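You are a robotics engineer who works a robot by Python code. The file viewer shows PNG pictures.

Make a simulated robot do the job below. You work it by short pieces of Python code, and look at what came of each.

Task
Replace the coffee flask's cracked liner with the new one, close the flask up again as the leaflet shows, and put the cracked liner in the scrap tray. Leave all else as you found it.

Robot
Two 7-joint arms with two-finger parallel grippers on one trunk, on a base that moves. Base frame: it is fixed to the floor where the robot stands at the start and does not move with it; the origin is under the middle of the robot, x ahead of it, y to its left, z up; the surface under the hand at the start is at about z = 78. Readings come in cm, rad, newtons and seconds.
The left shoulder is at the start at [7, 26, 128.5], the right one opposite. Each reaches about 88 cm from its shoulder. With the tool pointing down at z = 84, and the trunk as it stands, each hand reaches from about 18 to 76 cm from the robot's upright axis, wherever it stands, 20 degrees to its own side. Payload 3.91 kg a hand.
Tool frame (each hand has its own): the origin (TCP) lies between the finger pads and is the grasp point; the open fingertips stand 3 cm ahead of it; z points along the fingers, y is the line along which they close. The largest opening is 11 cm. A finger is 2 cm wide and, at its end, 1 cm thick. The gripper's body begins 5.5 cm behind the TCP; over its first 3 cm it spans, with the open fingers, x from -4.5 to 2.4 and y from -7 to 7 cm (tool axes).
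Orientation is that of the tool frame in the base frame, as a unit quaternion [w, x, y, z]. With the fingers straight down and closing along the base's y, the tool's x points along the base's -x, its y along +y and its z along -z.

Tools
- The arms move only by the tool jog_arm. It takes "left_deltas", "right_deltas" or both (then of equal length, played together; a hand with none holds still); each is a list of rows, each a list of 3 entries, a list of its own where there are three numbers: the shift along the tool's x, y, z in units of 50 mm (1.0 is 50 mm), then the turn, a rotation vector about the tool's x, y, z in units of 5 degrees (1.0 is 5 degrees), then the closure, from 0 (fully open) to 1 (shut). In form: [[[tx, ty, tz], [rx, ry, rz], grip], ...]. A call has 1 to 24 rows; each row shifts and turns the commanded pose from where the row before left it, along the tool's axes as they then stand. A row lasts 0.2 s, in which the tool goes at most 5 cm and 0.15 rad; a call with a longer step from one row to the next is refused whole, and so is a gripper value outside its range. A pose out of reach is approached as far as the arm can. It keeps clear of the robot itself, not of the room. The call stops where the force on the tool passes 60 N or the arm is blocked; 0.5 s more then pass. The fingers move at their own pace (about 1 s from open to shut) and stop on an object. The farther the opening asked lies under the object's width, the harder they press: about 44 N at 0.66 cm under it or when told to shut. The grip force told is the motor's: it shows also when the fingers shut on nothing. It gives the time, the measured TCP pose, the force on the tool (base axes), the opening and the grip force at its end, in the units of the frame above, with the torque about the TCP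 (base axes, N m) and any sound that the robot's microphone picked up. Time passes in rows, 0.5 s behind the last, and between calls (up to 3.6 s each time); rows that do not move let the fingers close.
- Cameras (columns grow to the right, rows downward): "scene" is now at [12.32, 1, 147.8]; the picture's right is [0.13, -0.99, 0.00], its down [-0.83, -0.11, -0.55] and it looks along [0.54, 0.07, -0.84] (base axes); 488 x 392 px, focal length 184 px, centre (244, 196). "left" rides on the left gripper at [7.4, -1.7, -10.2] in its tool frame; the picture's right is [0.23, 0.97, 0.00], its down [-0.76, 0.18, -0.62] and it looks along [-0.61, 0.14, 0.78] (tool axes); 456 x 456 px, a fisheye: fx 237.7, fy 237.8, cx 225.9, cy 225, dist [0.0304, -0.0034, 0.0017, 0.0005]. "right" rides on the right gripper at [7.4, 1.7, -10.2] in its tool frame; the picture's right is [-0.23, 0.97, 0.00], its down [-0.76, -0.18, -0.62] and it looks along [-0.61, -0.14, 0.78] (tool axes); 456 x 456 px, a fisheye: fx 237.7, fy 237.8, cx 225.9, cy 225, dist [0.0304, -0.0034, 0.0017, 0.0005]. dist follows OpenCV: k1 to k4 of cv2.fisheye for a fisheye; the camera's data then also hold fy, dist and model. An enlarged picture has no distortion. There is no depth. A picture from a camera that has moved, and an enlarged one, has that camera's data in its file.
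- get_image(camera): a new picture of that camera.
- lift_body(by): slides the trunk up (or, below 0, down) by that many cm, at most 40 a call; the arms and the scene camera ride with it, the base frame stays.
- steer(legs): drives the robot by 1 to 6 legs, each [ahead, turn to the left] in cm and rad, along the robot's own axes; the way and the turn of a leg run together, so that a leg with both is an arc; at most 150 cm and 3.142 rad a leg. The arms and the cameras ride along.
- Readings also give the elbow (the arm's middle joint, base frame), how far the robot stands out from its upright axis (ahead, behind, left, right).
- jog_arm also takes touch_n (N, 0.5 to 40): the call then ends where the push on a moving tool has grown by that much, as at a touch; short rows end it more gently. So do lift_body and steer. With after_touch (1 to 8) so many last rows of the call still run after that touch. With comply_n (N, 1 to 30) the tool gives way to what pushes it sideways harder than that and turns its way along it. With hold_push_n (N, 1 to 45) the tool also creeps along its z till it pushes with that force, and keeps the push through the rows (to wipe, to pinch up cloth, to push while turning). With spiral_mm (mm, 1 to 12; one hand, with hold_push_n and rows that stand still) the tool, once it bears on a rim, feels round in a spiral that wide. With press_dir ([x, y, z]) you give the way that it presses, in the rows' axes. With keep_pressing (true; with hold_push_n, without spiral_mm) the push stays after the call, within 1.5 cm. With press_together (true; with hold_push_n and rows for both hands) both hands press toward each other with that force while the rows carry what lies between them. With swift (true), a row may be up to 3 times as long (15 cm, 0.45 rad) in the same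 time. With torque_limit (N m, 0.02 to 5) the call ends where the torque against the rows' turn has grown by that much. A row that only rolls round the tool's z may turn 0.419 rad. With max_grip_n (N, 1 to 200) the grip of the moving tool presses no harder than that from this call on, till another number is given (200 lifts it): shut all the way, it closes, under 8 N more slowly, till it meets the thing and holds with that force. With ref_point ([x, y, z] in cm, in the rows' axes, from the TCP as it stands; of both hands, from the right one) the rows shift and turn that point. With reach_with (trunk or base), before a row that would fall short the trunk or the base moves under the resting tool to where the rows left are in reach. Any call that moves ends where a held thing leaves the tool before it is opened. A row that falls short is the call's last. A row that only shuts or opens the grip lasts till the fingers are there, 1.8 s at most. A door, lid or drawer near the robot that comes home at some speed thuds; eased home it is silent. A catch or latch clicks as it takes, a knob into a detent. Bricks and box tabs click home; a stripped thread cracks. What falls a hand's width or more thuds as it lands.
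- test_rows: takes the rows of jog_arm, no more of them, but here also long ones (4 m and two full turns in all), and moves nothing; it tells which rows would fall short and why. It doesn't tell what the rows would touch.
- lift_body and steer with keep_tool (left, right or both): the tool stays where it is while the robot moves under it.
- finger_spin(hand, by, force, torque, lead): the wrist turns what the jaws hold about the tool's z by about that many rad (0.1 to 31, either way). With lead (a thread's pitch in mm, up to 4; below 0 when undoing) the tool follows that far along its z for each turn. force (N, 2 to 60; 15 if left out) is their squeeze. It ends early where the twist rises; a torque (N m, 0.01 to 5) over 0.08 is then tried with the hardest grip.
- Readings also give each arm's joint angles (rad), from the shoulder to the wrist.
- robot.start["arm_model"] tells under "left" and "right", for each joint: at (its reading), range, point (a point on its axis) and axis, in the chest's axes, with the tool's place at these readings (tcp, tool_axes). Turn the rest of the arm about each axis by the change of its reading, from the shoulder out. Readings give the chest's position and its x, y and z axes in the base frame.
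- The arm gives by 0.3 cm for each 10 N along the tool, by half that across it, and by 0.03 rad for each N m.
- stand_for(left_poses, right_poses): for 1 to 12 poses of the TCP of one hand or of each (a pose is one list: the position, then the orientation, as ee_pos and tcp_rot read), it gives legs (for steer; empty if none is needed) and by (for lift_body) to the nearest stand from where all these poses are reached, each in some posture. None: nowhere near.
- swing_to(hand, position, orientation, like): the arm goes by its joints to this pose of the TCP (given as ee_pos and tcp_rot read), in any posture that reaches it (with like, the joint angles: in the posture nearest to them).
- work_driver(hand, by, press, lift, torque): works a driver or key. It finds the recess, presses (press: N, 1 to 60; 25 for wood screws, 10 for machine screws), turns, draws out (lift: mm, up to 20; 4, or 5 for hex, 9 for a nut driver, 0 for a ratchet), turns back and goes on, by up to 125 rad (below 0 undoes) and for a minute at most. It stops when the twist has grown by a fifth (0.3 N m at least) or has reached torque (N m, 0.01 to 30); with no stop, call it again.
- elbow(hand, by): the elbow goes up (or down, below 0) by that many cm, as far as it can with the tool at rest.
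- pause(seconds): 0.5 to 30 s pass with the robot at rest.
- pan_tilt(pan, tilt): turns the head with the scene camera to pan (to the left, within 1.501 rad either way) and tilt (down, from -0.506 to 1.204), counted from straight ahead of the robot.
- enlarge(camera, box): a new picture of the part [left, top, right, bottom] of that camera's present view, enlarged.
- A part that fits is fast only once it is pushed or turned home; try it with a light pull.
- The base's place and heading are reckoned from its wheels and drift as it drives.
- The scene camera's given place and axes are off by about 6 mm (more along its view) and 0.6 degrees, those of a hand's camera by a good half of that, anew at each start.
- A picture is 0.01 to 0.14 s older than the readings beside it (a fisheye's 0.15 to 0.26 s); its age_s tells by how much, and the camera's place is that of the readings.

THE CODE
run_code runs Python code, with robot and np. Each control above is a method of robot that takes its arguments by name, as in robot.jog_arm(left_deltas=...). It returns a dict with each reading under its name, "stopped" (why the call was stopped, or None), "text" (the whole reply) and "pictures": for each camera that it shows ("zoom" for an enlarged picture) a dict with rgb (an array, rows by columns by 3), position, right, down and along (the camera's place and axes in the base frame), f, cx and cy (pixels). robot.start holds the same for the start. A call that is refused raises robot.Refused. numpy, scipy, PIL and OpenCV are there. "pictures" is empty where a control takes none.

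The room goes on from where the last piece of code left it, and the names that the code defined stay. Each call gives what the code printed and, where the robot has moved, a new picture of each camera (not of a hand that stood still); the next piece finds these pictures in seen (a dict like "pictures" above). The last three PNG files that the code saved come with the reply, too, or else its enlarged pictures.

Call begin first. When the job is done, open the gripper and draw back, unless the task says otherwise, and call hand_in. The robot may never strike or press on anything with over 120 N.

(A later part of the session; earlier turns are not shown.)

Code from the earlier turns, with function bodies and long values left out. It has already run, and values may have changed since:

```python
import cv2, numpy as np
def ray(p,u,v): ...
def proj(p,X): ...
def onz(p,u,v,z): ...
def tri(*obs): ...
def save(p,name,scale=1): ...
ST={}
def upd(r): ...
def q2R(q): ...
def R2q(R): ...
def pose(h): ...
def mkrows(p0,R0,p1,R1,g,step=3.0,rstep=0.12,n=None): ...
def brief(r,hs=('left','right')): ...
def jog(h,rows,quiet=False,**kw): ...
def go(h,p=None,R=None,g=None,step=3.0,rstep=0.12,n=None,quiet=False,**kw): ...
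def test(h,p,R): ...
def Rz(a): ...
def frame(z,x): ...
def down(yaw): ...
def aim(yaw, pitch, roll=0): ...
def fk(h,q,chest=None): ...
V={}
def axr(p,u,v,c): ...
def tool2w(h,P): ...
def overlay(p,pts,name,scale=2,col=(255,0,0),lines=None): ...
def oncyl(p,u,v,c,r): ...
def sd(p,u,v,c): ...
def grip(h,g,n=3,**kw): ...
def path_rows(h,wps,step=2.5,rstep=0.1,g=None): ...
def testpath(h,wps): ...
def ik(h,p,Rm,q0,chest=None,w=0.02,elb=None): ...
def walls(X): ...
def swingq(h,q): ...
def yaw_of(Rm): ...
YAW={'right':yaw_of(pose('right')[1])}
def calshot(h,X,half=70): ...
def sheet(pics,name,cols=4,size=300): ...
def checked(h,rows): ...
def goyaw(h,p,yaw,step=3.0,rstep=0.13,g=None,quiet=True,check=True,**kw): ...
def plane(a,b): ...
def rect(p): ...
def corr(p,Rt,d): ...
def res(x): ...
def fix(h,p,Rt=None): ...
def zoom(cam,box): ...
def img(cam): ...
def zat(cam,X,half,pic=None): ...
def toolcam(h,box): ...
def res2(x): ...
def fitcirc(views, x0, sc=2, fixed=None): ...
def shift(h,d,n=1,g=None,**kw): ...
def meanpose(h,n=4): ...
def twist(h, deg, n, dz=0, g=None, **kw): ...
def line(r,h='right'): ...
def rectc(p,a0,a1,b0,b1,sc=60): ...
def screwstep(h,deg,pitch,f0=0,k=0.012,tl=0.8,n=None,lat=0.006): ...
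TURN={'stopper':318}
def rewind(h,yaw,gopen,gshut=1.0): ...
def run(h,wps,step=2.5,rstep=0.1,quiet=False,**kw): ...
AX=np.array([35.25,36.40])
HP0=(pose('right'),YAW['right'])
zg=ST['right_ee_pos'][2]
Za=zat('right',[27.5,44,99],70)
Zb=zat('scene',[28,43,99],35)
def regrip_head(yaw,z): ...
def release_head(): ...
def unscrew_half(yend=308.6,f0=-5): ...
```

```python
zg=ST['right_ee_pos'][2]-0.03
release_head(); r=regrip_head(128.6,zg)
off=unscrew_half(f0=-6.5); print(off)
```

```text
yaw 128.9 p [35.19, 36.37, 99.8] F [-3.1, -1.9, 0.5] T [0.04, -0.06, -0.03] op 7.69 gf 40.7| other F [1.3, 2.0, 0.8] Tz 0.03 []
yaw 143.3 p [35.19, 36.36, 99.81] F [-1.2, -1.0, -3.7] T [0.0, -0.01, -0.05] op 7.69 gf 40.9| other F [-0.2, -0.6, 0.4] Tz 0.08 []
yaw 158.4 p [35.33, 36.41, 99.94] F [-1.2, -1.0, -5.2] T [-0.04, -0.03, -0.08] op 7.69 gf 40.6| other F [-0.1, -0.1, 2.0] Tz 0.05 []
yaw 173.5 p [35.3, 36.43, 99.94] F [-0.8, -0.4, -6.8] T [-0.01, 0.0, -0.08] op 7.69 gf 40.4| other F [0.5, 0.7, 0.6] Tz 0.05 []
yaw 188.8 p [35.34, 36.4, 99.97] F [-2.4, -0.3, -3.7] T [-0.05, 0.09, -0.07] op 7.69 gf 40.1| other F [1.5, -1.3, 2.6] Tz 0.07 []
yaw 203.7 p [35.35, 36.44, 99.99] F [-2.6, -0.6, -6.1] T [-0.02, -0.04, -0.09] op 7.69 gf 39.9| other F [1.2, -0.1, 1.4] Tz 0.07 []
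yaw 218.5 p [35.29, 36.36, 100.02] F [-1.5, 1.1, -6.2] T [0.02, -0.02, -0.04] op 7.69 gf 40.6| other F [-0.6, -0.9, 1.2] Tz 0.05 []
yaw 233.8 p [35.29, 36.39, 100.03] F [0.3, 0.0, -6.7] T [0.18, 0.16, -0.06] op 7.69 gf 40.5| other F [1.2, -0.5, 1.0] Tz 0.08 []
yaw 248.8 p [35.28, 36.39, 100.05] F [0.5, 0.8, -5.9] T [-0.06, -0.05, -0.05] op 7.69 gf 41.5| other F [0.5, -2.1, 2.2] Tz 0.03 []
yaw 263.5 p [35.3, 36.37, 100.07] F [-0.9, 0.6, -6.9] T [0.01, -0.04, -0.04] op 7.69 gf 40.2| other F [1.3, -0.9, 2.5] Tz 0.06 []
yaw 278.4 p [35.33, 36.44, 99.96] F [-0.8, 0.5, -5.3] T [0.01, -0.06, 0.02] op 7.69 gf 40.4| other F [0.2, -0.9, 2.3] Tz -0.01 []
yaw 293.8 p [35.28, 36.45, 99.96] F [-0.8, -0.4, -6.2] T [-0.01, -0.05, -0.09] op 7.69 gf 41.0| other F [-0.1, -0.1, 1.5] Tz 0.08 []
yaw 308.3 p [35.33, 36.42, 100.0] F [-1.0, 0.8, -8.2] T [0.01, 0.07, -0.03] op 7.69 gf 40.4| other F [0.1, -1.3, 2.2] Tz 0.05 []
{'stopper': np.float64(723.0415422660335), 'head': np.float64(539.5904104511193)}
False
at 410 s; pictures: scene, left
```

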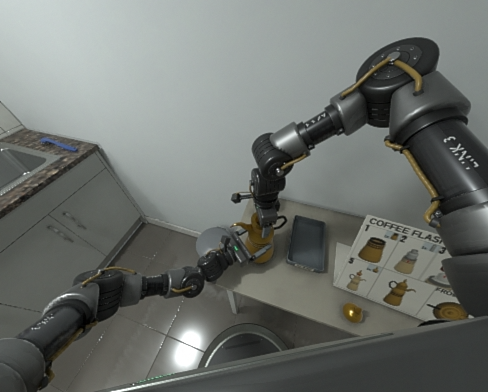

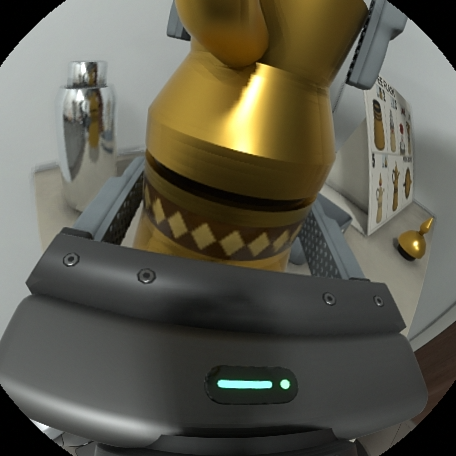

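```python
zg=ST['right_ee_pos'][2]-0.03
release_head(); r=regrip_head(128.6,zg)
off=unscrew_half(yend=325,f0=-6.5); print(off)
save(img('left'),'a.png',2)
```

```text
yaw 128.7 p [35.17, 36.25, 100.14] F [2.8, 0.9, 1.6] T [-0.01, 0.1, 0.02] op 7.72 gf 40.7| other F [-0.7, 0.1, -0.8] Tz 0.02 []
yaw 143.4 p [35.16, 36.24, 100.16] F [2.7, 2.0, 0.6] T [0.03, 0.0, -0.07] op 7.72 gf 41.0| other F [-0.2, -0.8, 0.2] Tz 0.06 []
yaw 158.2 p [35.18, 36.25, 100.17] F [2.4, 2.5, -2.1] T [0.07, 0.05, -0.08] op 7.72 gf 41.0| other F [-1.3, -0.3, 1.0] Tz 0.04 []
yaw 173.6 p [35.2, 36.42, 100.06] F [1.3, 1.3, -5.3] T [-0.02, -0.04, -0.09] op 7.72 gf 40.7| other F [-1.5, -0.7, 0.6] Tz -0.03 []
yaw 188.4 p [35.2, 36.44, 100.07] F [2.1, 0.4, -4.5] T [0.06, 0.01, -0.06] op 7.72 gf 40.6| other F [-2.3, -1.2, 0.2] Tz 0.02 []
yaw 203.7 p [35.17, 36.43, 100.1] F [0.8, 1.6, -7.7] T [0.01, 0.02, -0.1] op 7.72 gf 40.7| other F [-2.0, 0.0, 1.3] Tz 0.0 []
yaw 218.4 p [35.15, 36.49, 100.1] F [-0.7, -0.3, -6.1] T [0.0, 0.02, -0.02] op 7.72 gf 41.1| other F [-1.7, 0.6, 0.9] Tz 0.01 []
yaw 233.3 p [35.11, 36.44, 100.13] F [1.3, 1.1, -8.4] T [0.01, -0.1, -0.07] op 7.72 gf 40.5| other F [-1.7, -1.3, 2.6] Tz 0.0 []
yaw 248.7 p [35.17, 36.47, 100.14] F [-0.1, 2.3, -5.7] T [-0.05, 0.05, -0.1] op 7.72 gf 40.2| other F [0.0, -0.8, 2.2] Tz 0.07 []
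yaw 263.3 p [35.24, 36.43, 100.15] F [1.1, 1.2, -6.0] T [0.03, 0.12, -0.06] op 7.72 gf 41.5| other F [0.1, -0.9, 1.5] Tz 0.0 []
yaw 278.5 p [35.23, 36.48, 100.15] F [0.3, 1.2, -5.0] T [-0.03, -0.05, -0.09] op 7.72 gf 40.7| other F [0.5, 0.9, 1.2] Tz 0.05 []
yaw 293.4 p [35.29, 36.45, 100.18] F [0.1, 0.1, -8.2] T [-0.02, -0.01, -0.05] op 7.72 gf 40.7| other F [0.5, -1.0, 2.2] Tz 0.05 []
yaw 308.3 p [35.22, 36.42, 100.2] F [0.3, 1.8, -6.3] T [0.06, -0.07, -0.07] op 7.72 gf 40.5| other F [0.4, -0.6, 1.8] Tz 0.05 []
yaw 323.4 p [35.26, 36.33, 100.23] F [-0.4, 2.5, -9.1] T [0.11, 0.02, -0.09] op 7.72 gf 40.7| other F [-0.2, -0.9, 2.3] Tz 0.0 []
{'stopper': np.float64(723.0415422660335), 'head': np.float64(734.3099186391179)}
False
at 440 s; pictures: scene, right, left, a.png
```

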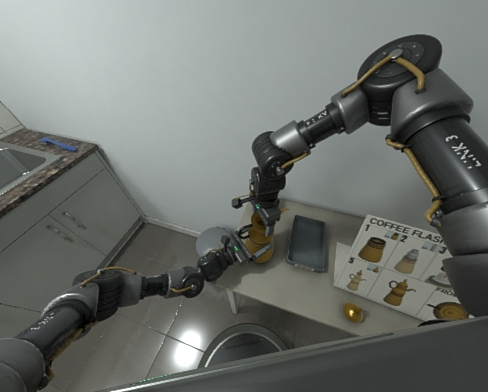

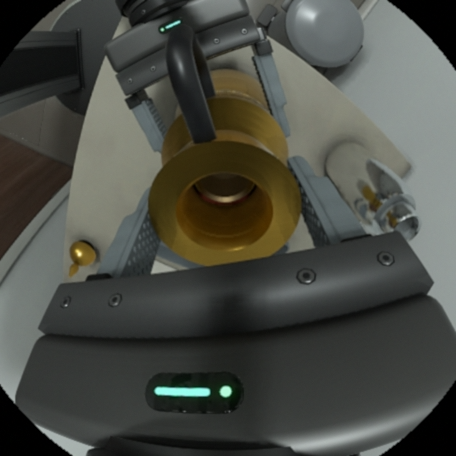

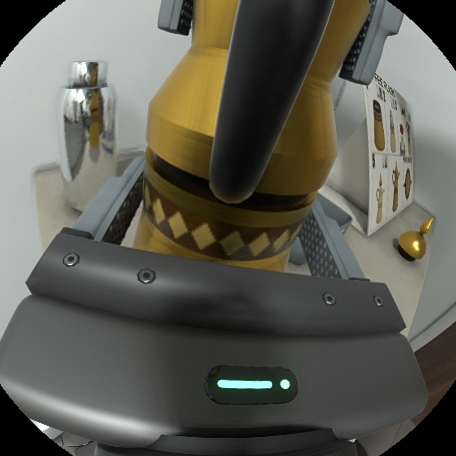

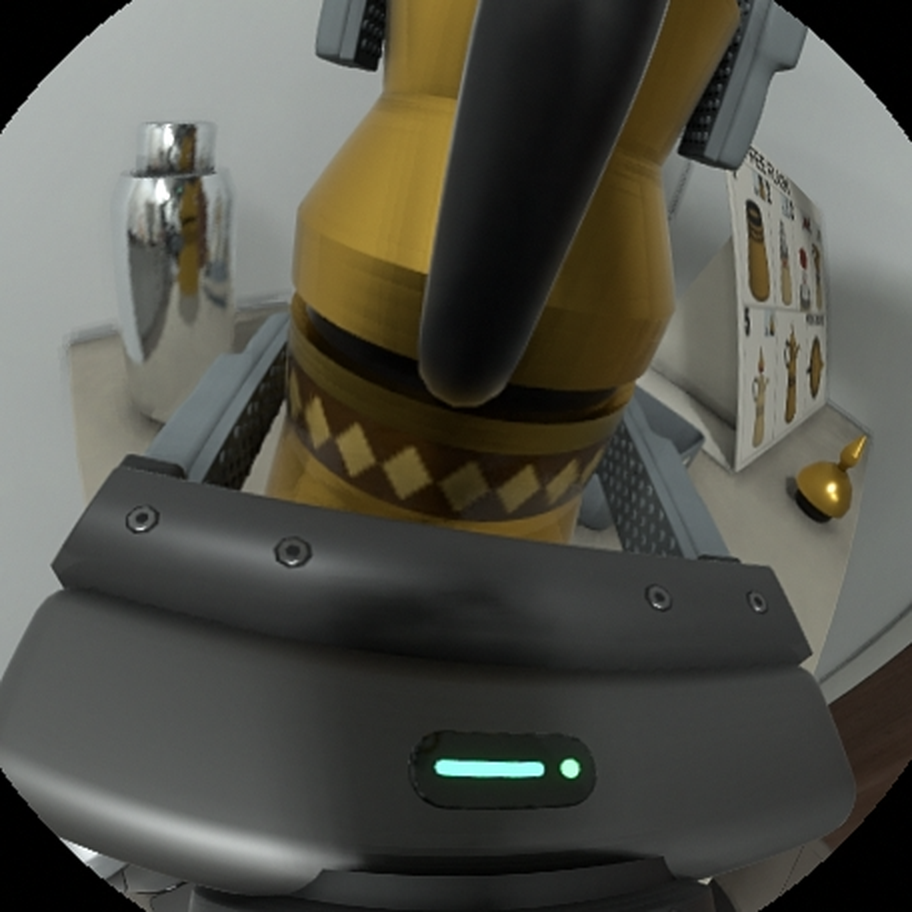

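```python
zg=ST['right_ee_pos'][2]-0.03; yn=YAW['right']-180
release_head(); r=regrip_head(yn,zg)
off=unscrew_half(yend=325,f0=-7); print(off)
save(img('left'),'a.png',2)
```

```text
yaw 143.3 p [35.28, 36.3, 100.17] F [-1.0, -1.3, -0.3] T [0.07, -0.02, 0.01] op 7.71 gf 40.8| other F [0.0, 0.6, -0.5] Tz 0.03 []
yaw 158.0 p [35.28, 36.29, 100.19] F [2.2, 1.1, -2.7] T [0.03, 0.04, -0.05] op 7.71 gf 40.4| other F [-2.0, -1.6, 0.5] Tz 0.04 []
yaw 173.2 p [35.27, 36.3, 100.21] F [2.0, 1.3, -5.9] T [0.01, -0.05, -0.05] op 7.71 gf 40.5| other F [-1.9, -1.0, 1.6] Tz 0.03 []
yaw 188.1 p [35.45, 36.39, 100.35] F [-0.1, 0.7, -6.8] T [-0.03, 0.0, -0.07] op 7.71 gf 40.6| other F [-0.7, -1.6, 2.0] Tz 0.02 []
yaw 203.4 p [35.35, 36.47, 100.37] F [1.0, 0.6, -6.2] T [0.19, 0.11, -0.08] op 7.71 gf 40.7| other F [-0.6, -0.1, 1.7] Tz 0.02 []
yaw 218.2 p [35.33, 36.46, 100.39] F [1.3, 1.5, -6.4] T [-0.07, -0.13, -0.07] op 7.71 gf 40.7| other F [-1.3, -1.1, 2.1] Tz 0.02 []
yaw 233.1 p [35.37, 36.44, 100.42] F [-0.1, 1.8, -5.4] T [0.08, 0.16, 0.08] op 7.71 gf 40.2| other F [-0.3, -1.2, 1.5] Tz -0.12 []
yaw 248.4 p [35.24, 36.55, 100.48] F [-0.7, 0.8, -6.5] T [0.05, 0.07, -0.08] op 7.71 gf 40.7| other F [0.6, -0.7, 2.3] Tz 0.05 []
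yaw 263.2 p [35.25, 36.41, 100.41] F [-0.3, 2.7, -5.4] T [0.04, 0.23, -0.06] op 7.71 gf 40.1| other F [0.4, -2.0, 2.4] Tz 0.01 []
yaw 278.4 p [35.26, 36.46, 100.41] F [0.7, 1.5, -9.4] T [0.05, -0.03, -0.03] op 7.71 gf 39.9| other F [-1.8, -1.3, 4.0] Tz -0.03 []
yaw 293.2 p [35.24, 36.46, 100.42] F [-0.5, 2.2, -6.2] T [0.05, -0.01, -0.07] op 7.71 gf 40.6| other F [-0.4, -1.6, 2.4] Tz 0.02 []
yaw 308.2 p [35.14, 36.36, 100.56] F [-1.4, 0.1, -8.6] T [-0.05, 0.02, -0.07] op 7.71 gf 40.5| other F [1.0, -0.5, 2.0] Tz 0.05 []
yaw 322.9 p [35.14, 36.34, 100.58] F [-1.8, 0.1, -6.5] T [-0.08, 0.02, -0.11] op 7.71 gf 40.0| other F [2.6, -0.1, 1.7] Tz 0.01 []
{'stopper': np.float64(723.0415422660335), 'head': np.float64(913.947688456896)}
False
at 468 s; pictures: scene, left, a.png
```

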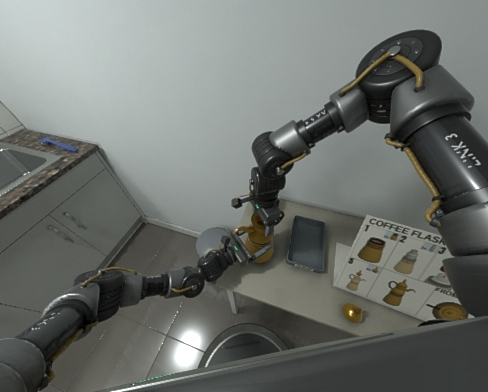

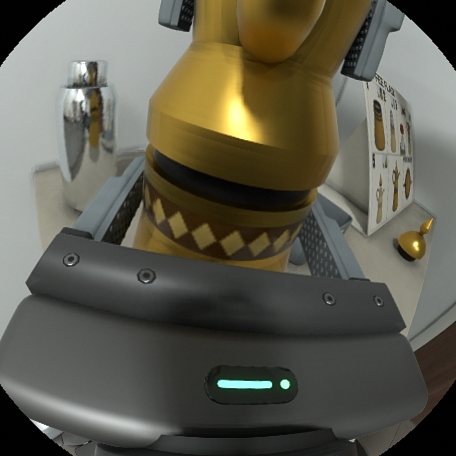

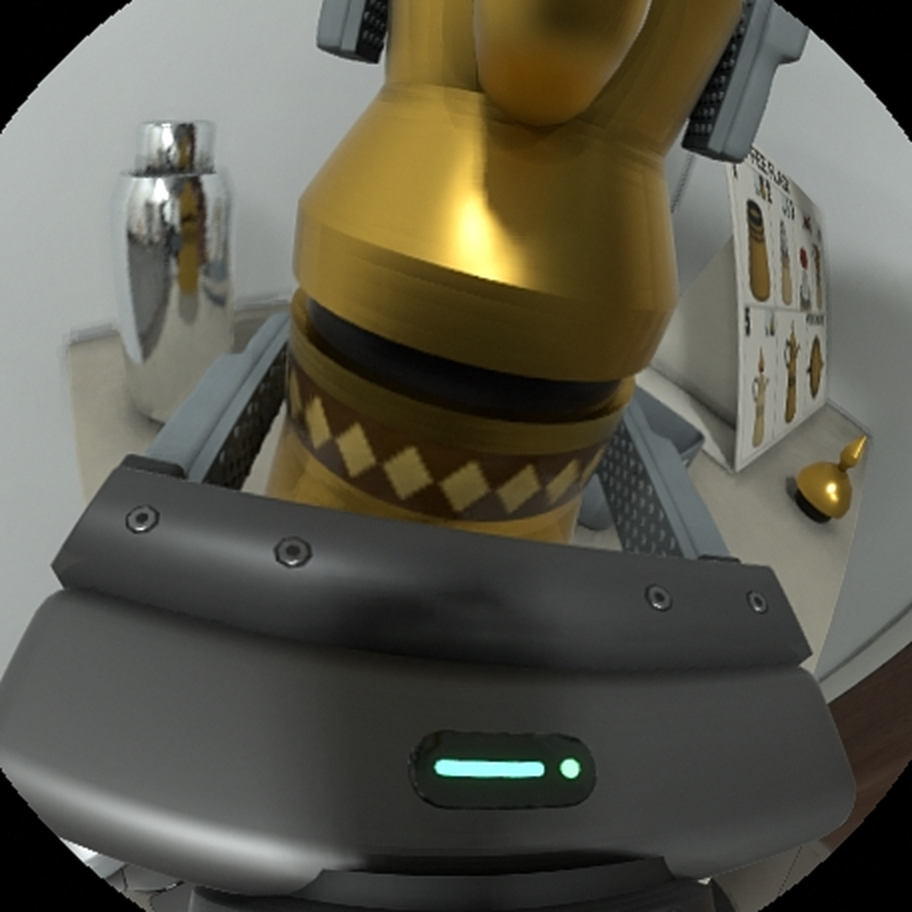

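```python
zg=ST['right_ee_pos'][2]-0.08; yn=YAW['right']-180
release_head(); r=regrip_head(yn,zg)
off=unscrew_half(yend=325,f0=-7); print(off)
save(img('left'),'a.png',2)
```

```text
yaw 142.7 p [35.28, 36.24, 100.55] F [-0.9, -0.5, 1.4] T [-0.02, 0.01, 0.0] op 7.74 gf 40.7| other F [2.0, 0.8, -0.2] Tz 0.07 []
yaw 157.7 p [35.26, 36.25, 100.58] F [2.2, 1.7, -1.7] T [0.1, 0.03, -0.06] op 7.74 gf 40.7| other F [-0.2, 0.5, 0.7] Tz 0.05 []
yaw 172.9 p [35.18, 36.27, 100.58] F [2.0, 2.4, -4.1] T [0.07, 0.0, -0.06] op 7.74 gf 40.7| other F [-1.4, -1.7, 2.1] Tz 0.0 []
yaw 187.8 p [35.3, 36.4, 100.77] F [-0.2, 0.3, -8.5] T [0.0, 0.05, -0.03] op 7.74 gf 40.6| other F [-2.3, -1.8, 1.5] Tz 0.01 []
yaw 203.1 p [35.28, 36.43, 100.8] F [2.3, 0.1, -5.2] T [0.03, 0.01, -0.04] op 7.74 gf 40.7| other F [-1.0, -1.0, 2.1] Tz 0.04 []
yaw 217.7 p [35.25, 36.45, 100.82] F [1.5, 1.5, -4.8] T [-0.08, -0.07, -0.05] op 7.74 gf 40.8| other F [-1.0, -1.6, 2.1] Tz 0.12 []
yaw 232.9 p [35.32, 36.41, 100.64] F [-0.9, 2.9, -7.4] T [0.08, 0.03, -0.09] op 7.74 gf 40.8| other F [-1.6, -1.9, 0.6] Tz -0.04 []
yaw 248.0 p [35.33, 36.45, 100.65] F [-1.3, 1.7, -5.8] T [0.05, 0.16, -0.01] op 7.74 gf 41.0| other F [-0.5, -2.9, 1.4] Tz -0.05 []
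yaw 262.9 p [35.28, 36.53, 100.76] F [0.1, 1.7, -5.3] T [0.02, -0.04, -0.07] op 7.74 gf 40.2| other F [-0.3, -2.5, 2.7] Tz 0.02 []
yaw 278.0 p [35.31, 36.51, 100.8] F [-2.1, 1.7, -5.7] T [-0.02, 0.06, -0.07] op 7.74 gf 40.8| other F [1.2, -3.1, 1.7] Tz 0.0 []
yaw 292.8 p [35.22, 36.5, 100.83] F [-0.7, 2.1, -6.2] T [-0.01, -0.08, -0.06] op 7.74 gf 40.4| other F [0.6, -1.7, 1.3] Tz 0.02 []
yaw 307.9 p [35.27, 36.48, 100.86] F [-2.5, 2.0, -6.3] T [0.02, -0.11, -0.08] op 7.74 gf 40.1| other F [2.0, -2.4, 2.6] Tz 0.02 []
yaw 323.0 p [35.23, 36.32, 101.04] F [-0.4, 0.4, -1.9] T [0.01, 0.02, 0.01] op 7.74 gf 41.2| other F [0.0, 0.0, 1.3] Tz -0.02 []
{'stopper': np.float64(723.0415422660335), 'head': np.float64(1094.3103981608965)}
False
at 496 s; pictures: scene, right, left, a.png
```

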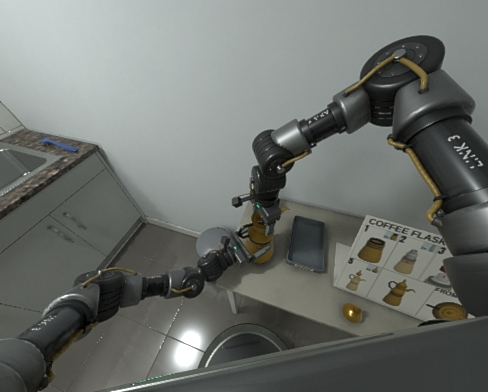

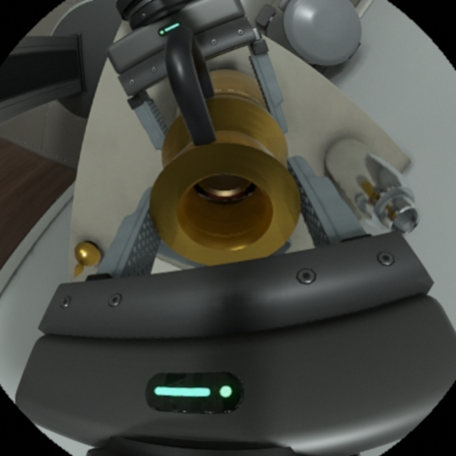

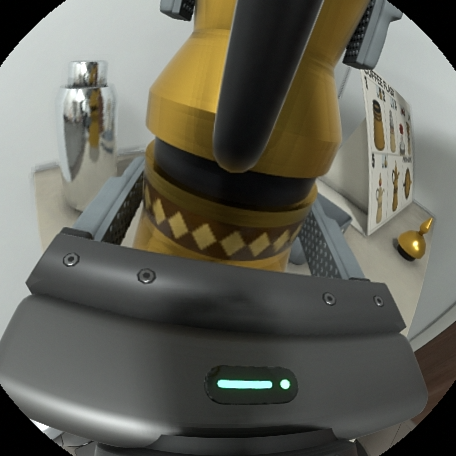

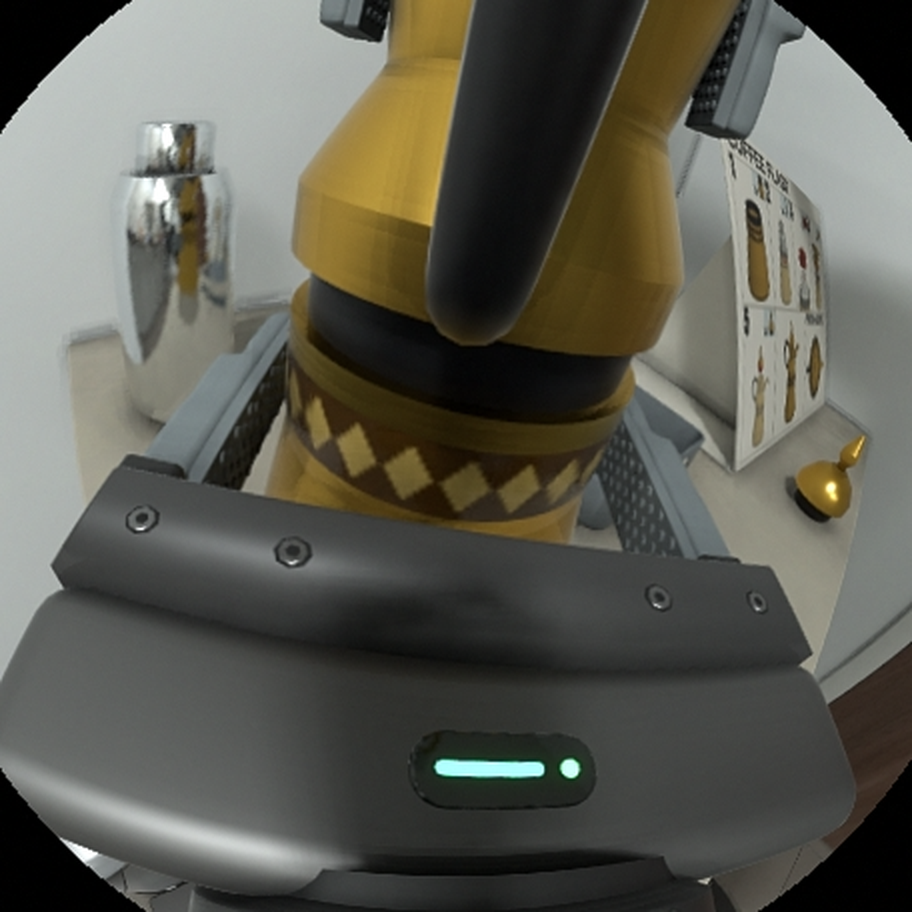

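```python
HD_rel=(pose('right'),YAW['right']); V['l12']=img('left')
r=shift('right',[0,0,1.5],8,touch_n=4)
save(img('left'),'a.png',2)
if not r['stopped']:
    r=shift('right',[0,0,5],10,touch_n=4)
save(img('left'),'b.png',2)
```

```text
right p [35.15, 36.52, 102.62] q [0.0, 0.318, 0.948, 0.001] F [-0.2, 0.3, -1.8] T [-0.05, 0.0, -0.03] open 7.74 gf 40.0 elb [43.91, 18.34, 142.07] j [1.89, 0.195, -2.183, 1.934, -0.953, 0.108, -1.766]
  > right joints allow a turn about the tool's z of: [4.887, -1.222]
right p [35.37, 36.34, 107.62] q [0.0, 0.318, 0.948, 0.001] F [0.0, -0.5, -2.5] T [0.04, -0.03, -0.01] open 7.74 gf 41.0 elb [43.27, 16.91, 146.05] j [1.988, 0.222, -2.131, 1.972, -0.995, 0.204, -1.747]
  > right joints allow a turn about the tool's z of: [4.712, -1.222]
at 501 s; pictures: scene, right, a.png, b.png
```

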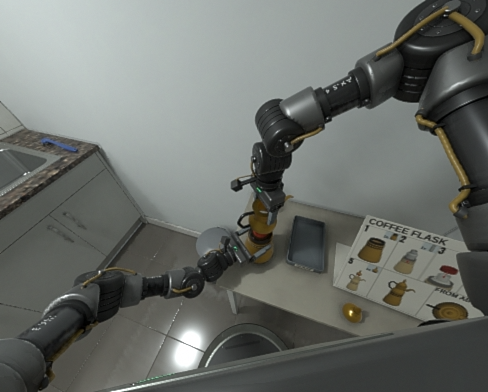

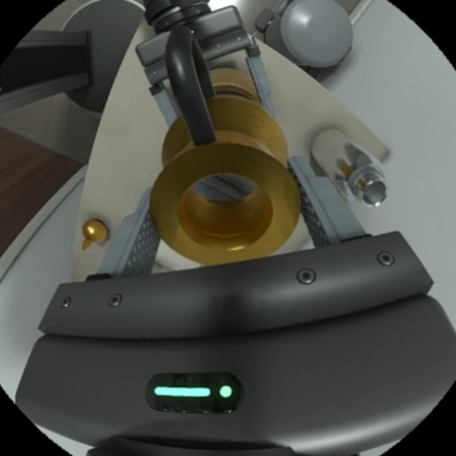

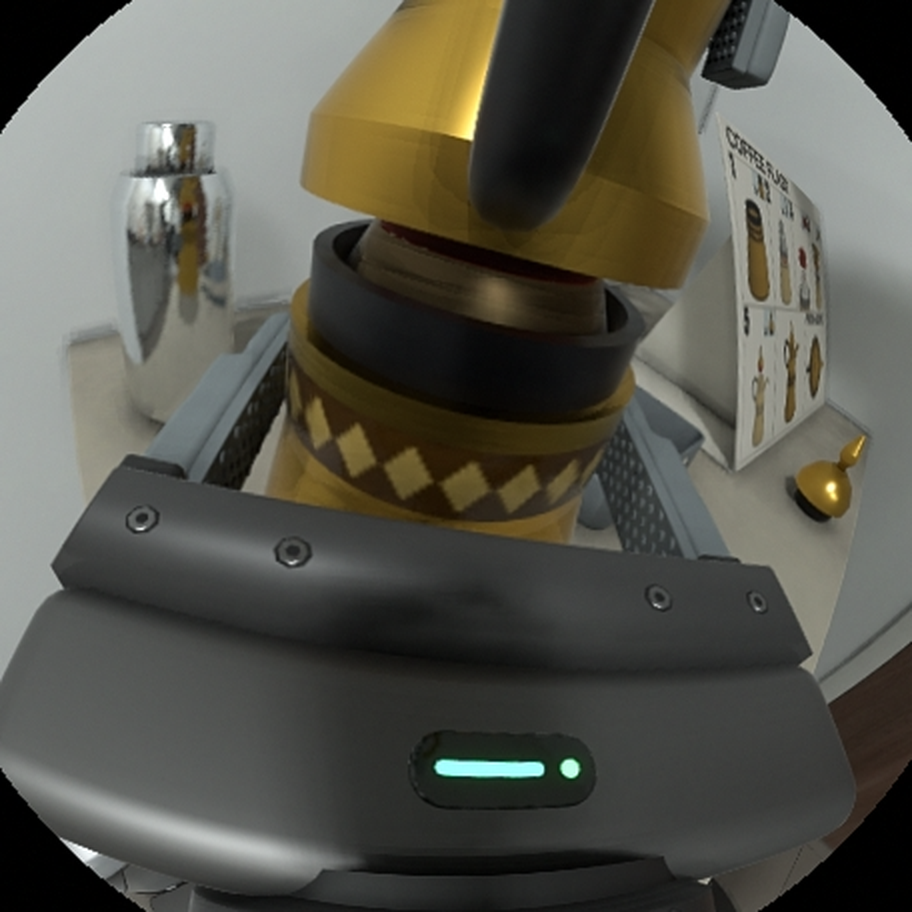

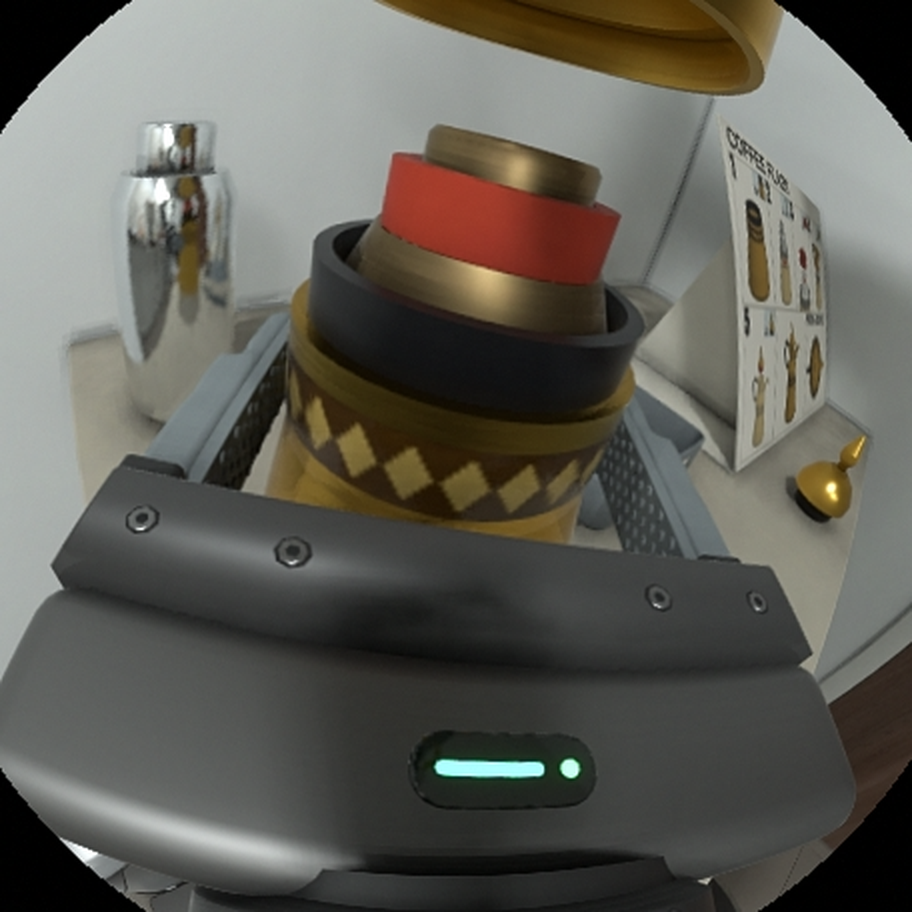

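```python
REF_old=zoom('left',[140,40,340,240]); save(REF_old,'a.png',2)
PH=np.array([28.2,14.])
r=run('right',[([39,21,106],down(295)),([34,15,95],down(277)),([PH[0],PH[1],89],down(277))],step=1.5,touch_n=6)
YAW['right']=277
print(fk('right',ST['right_joint angles'])[2])
save(zat('left',np.r_[PH,84],50),'b.png',2)
```

```text
right p [28.17, 14.0, 89.14] q [-0.001, 0.661, 0.751, -0.001] F [0.6, 0.3, -2.3] T [0.0, 0.02, -0.01] open 7.74 gf 40.9 elb [48.68, 3.76, 123.85] j [1.388, 0.6, -2.208, 2.405, -1.134, -0.635, -0.935]
  > right joints allow a turn about the tool's z of: [3.84, -2.094]
[[  7.336   7.283 131.845]
 [ 11.566   1.407 131.844]
 [ 22.787   1.594 130.131]
 [ 48.626   4.296 124.072]
 [ 31.661  17.217 114.409]
 [ 28.303  14.049 108.173]
 [ 28.28   14.051 102.673]]
at 517 s; pictures: scene, right, a.png, b.png
```

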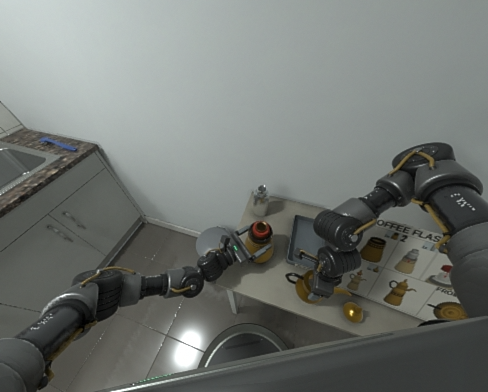

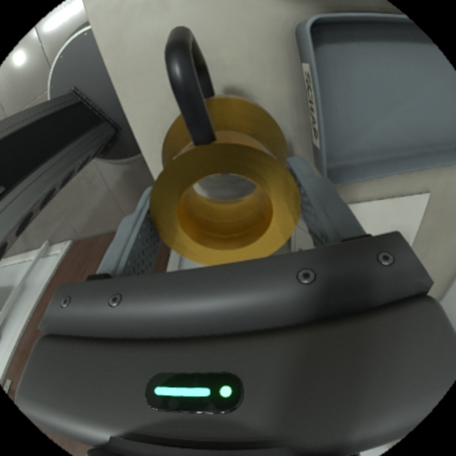

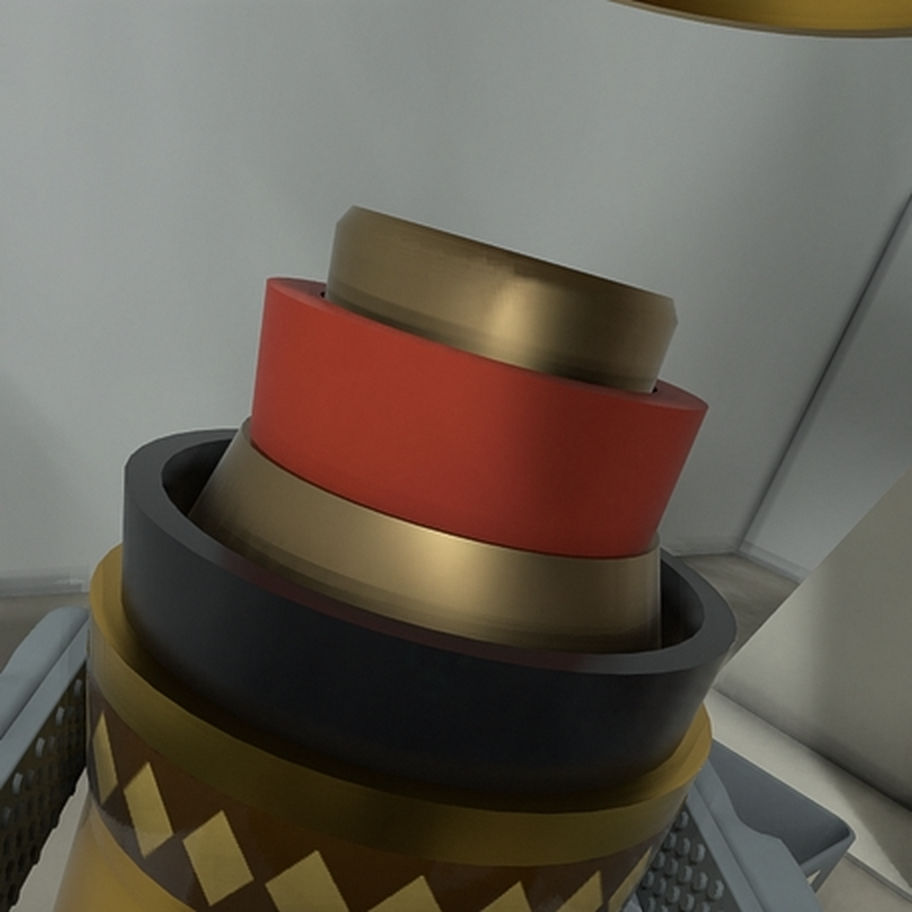

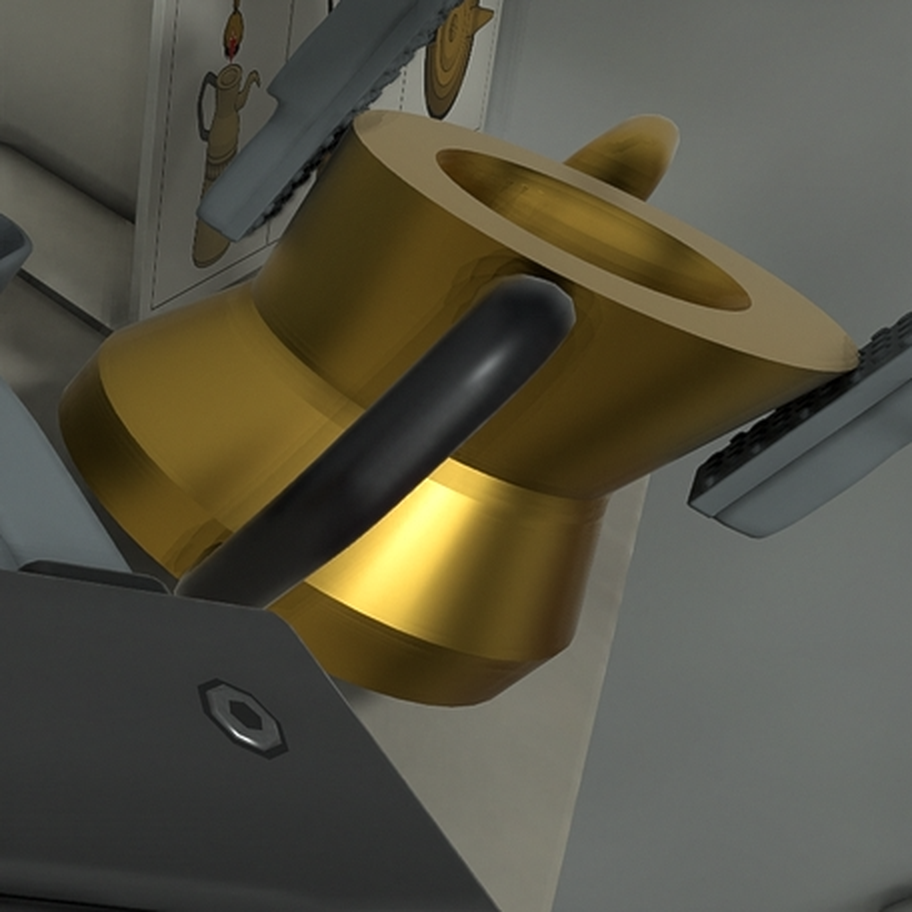

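```python
r=run('right',[([PH[0],PH[1],86.8],down(277))],step=0.8,touch_n=4)
if not r['stopped']: r=shift('right',[0,0,-1.6],14,touch_n=4)
PH_pose=pose('right')
if r['stopped']:
    r=grip('right',0.25,2,quiet=True)
    r=grip('right',0.12,3,quiet=True)
    PH_img=img('right')
    testpath('right',[([PH[0],PH[1],90.5],down(277)),([34,14.7,93],down(277)),([40,20,102],down(260))])
```

```text
right p [28.11, 13.99, 86.58] q [0.0, 0.664, 0.747, 0.002] F [0.2, -0.1, -1.9] T [0.01, 0.0, -0.01] open 7.74 gf 40.4 elb [48.22, 3.44, 121.94] j [1.316, 0.611, -2.203, 2.335, -1.1, -0.679, -1.009]
  > right joints allow a turn about the tool's z of: [4.014, -1.92]
STOPPED: stopped in row 7 (right hand): the force on the tool changed by as much as was asked; the commanded pose now lies on the row's line, as far along as the tool got
right p [28.18, 14.07, 86.15] q [0.0, 0.664, 0.747, 0.002] F [-0.7, -0.3, -2.4] T [0.0, 0.0, 0.02] open 7.74 gf 40.3 elb [47.97, 3.59, 121.72] j [1.304, 0.609, -2.199, 2.32, -1.093, -0.682, -1.021]
  > right joints allow a turn about the tool's z of: [4.014, -1.92]
  > stopped in row 7 (right hand): the force on the tool changed by as much as was asked; the commanded pose now lies on the row's line, as far along as the tool got
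6 every row is in reach
at 522 s; pictures: scene, right, left
```

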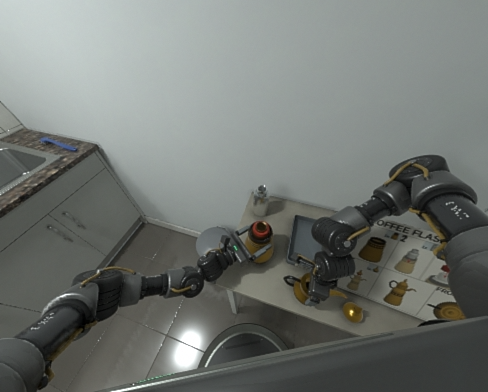

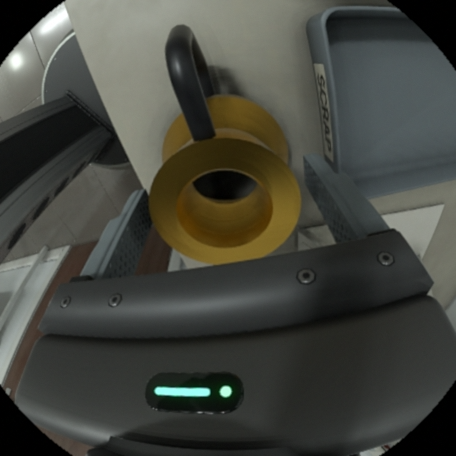

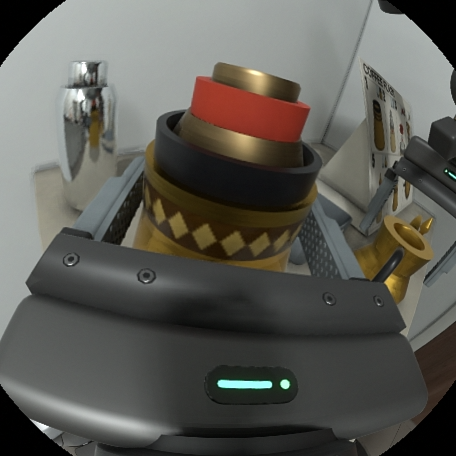

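```python
r=run('right',[([PH[0],PH[1],90.5],down(277)),([34,14.7,93],down(277)),([40,20,102],down(260))],step=1.5,touch_n=4)
YAW['right']=260
ZR=[]
for p,y in [((36,35,105),240),((36,35,105),60)]:
    r=goyaw('right',p,y); upd(robot.pause(seconds=0.5))
    z=zat('right',np.r_[AX,94.5],62); ZR.append(z)
for i,z in enumerate(ZR): save(z,'abc'[i]+'.png',2)
```

```text
right p [40.04, 20.3, 101.86] q [-0.001, 0.767, 0.642, -0.003] F [-0.1, -0.3, 0.1] T [0.01, 0.0, -0.02] open 9.72 gf 0.0 elb [49.12, 0.31, 137.09] j [1.787, 0.719, -2.037, 2.238, -1.216, -0.063, -0.873]
  > right joints allow a turn about the tool's z of: [3.84, -2.094]
at 541 s; pictures: scene, right, left, a.png, b.png
```

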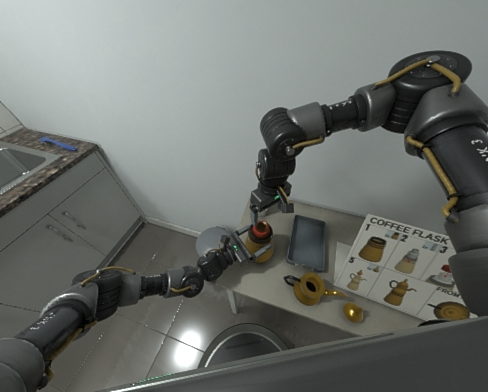

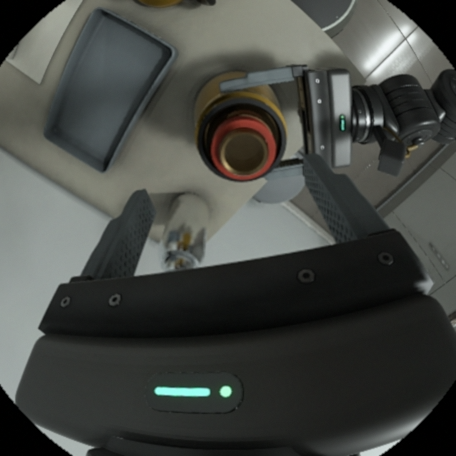

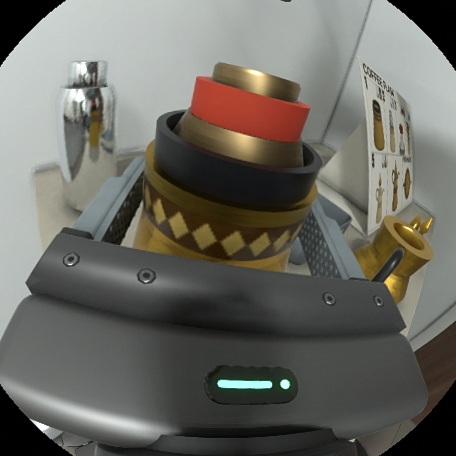

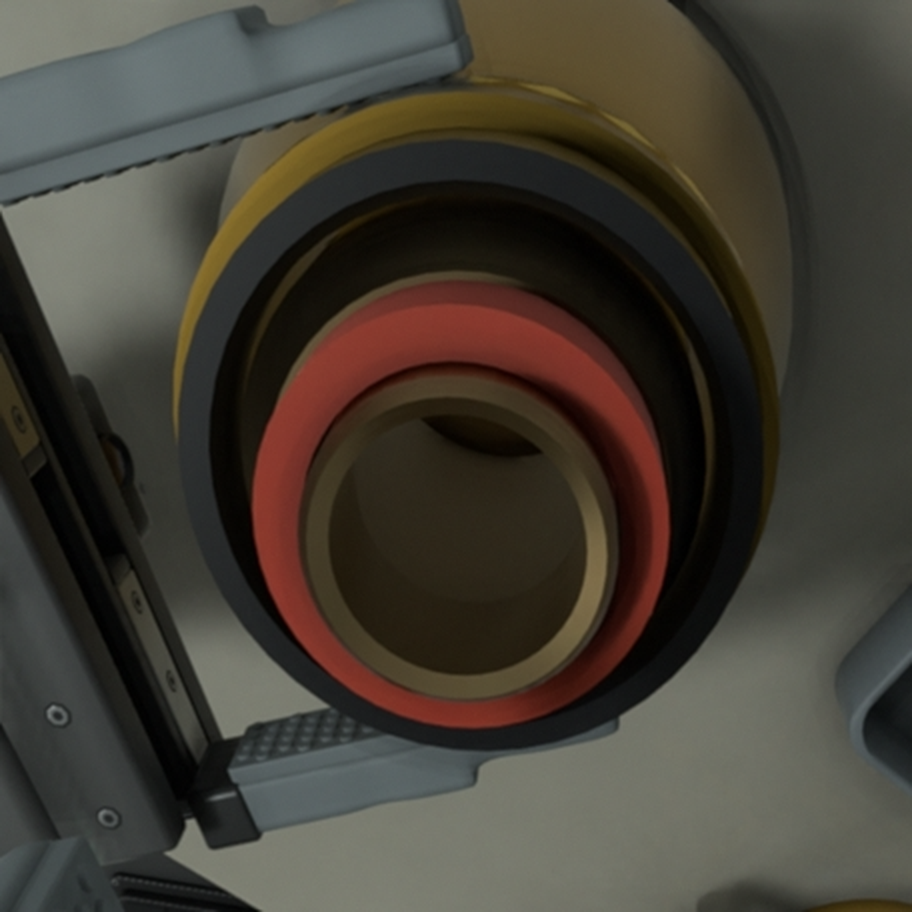

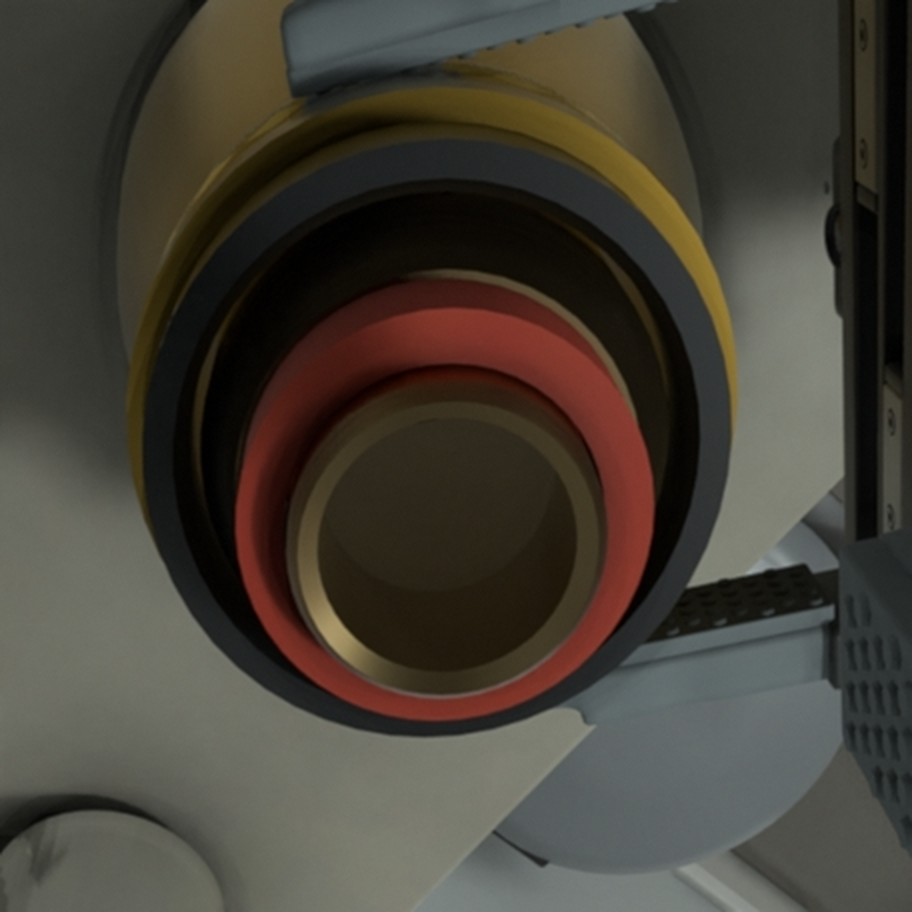

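```python
print('liner inner',fitcirc([(ZR[0],[(329,545),(587,545),(458,415),(460,675)]),(ZR[1],[(318,545),(577,545),(447,418),(445,669)])],[35.2,36.4,96,1.7]))
print('ring outer',fitcirc([(ZR[0],[(252,515),(670,515),(460,304),(460,728)]),(ZR[1],[(236,515),(655,515),(447,307),(443,719)])],[35.2,36.4,95,2.8]))
print('ring inner',fitcirc([(ZR[0],[(298,515),(460,362)]),(ZR[1],[(606,515),(447,365)])],[35.2,36.4,95,2.2],fixed={0:35.24,1:36.38}))
print('neck outer',fitcirc([(ZR[0],[(178,445),(764,445),(465,140),(475,750)]),(ZR[1],[(143,440),(731,440),(440,139),(435,737)])],[35.2,36.4,93,4.3]))
print('neck inner',fitcirc([(ZR[0],[(209,445),(735,445),(467,180)]),(ZR[1],[(174,440),(699,440),(440,178)])],[35.2,36.4,93,4]))
for n,u,v in [('liner top',355,207),('liner top',671,297),('ring top',268,279),('ring top',708,406),('ring bot',250,425),('ring bot',657,540),('neck top',125,470),('neck top',736,635),('seam',90,590),('seam',711,740)]:
    print(n,axr(REF_old,u/2,v/2,AX))
```

```text
liner inner (array([35.201, 36.447, 95.975,  1.692]), array([ 0.05, -0.04,  0.  ,  0.  ,  0.05, -0.04, -0.01, -0.01]))
ring outer (array([35.199, 36.447, 95.288,  2.81 ]), array([ 0.05, -0.04, -0.  , -0.  ,  0.04, -0.04, -0.01, -0.01]))
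ring inner (array([35.24 , 36.38 , 95.613,  2.212]), array([ 0.06,  0.03, -0.07, -0.02]))
neck outer (array([35.213, 36.453, 92.995,  4.292]), array([ 0.05, -0.04, -0.01, -0.01,  0.04, -0.05,  0.01,  0.01]))
neck inner (array([35.219, 36.442, 93.008,  3.849]), array([ 0.05, -0.03, -0.  ,  0.03, -0.06,  0.01]))
liner top (2.05, 96.46)
liner top (-1.88, 96.49)
ring top (2.94, 95.56)
ring top (-2.78, 95.57)
ring bot (2.95, 93.94)
ring bot (-2.85, 93.96)
neck top (4.47, 93.22)
neck top (-4.32, 93.29)
seam (4.87, 91.64)
seam (-4.68, 91.91)
at 541 s; pictures: none, as the robot has not moved
```

```python
AX=np.array([35.22,36.43])
r=goyaw('right',np.r_[AX,102],97,g=0.36)
r=goyaw('right',np.r_[AX,97.1],97,step=0.7,touch_n=3,quiet=False)
Za=zat('right',np.r_[AX,95.3],75); save(Za,'a.png',2)
save(zoom('left',[140,20,360,240]),'b.png',2)
```

```text
right p [35.15, 36.44, 97.14] q [0.0, 0.747, -0.665, 0.002] F [0.8, -0.2, -0.3] T [-0.03, -0.06, -0.04] open 7.02 gf 0.0 elb [45.36, 18.2, 133.99] j [1.669, 0.237, -2.04, 1.85, -1.119, -0.028, 2.091]
  > right joints allow a turn about the tool's z of: [0.873, -5.236]
at 544 s; pictures: scene, right, a.png, b.png
```

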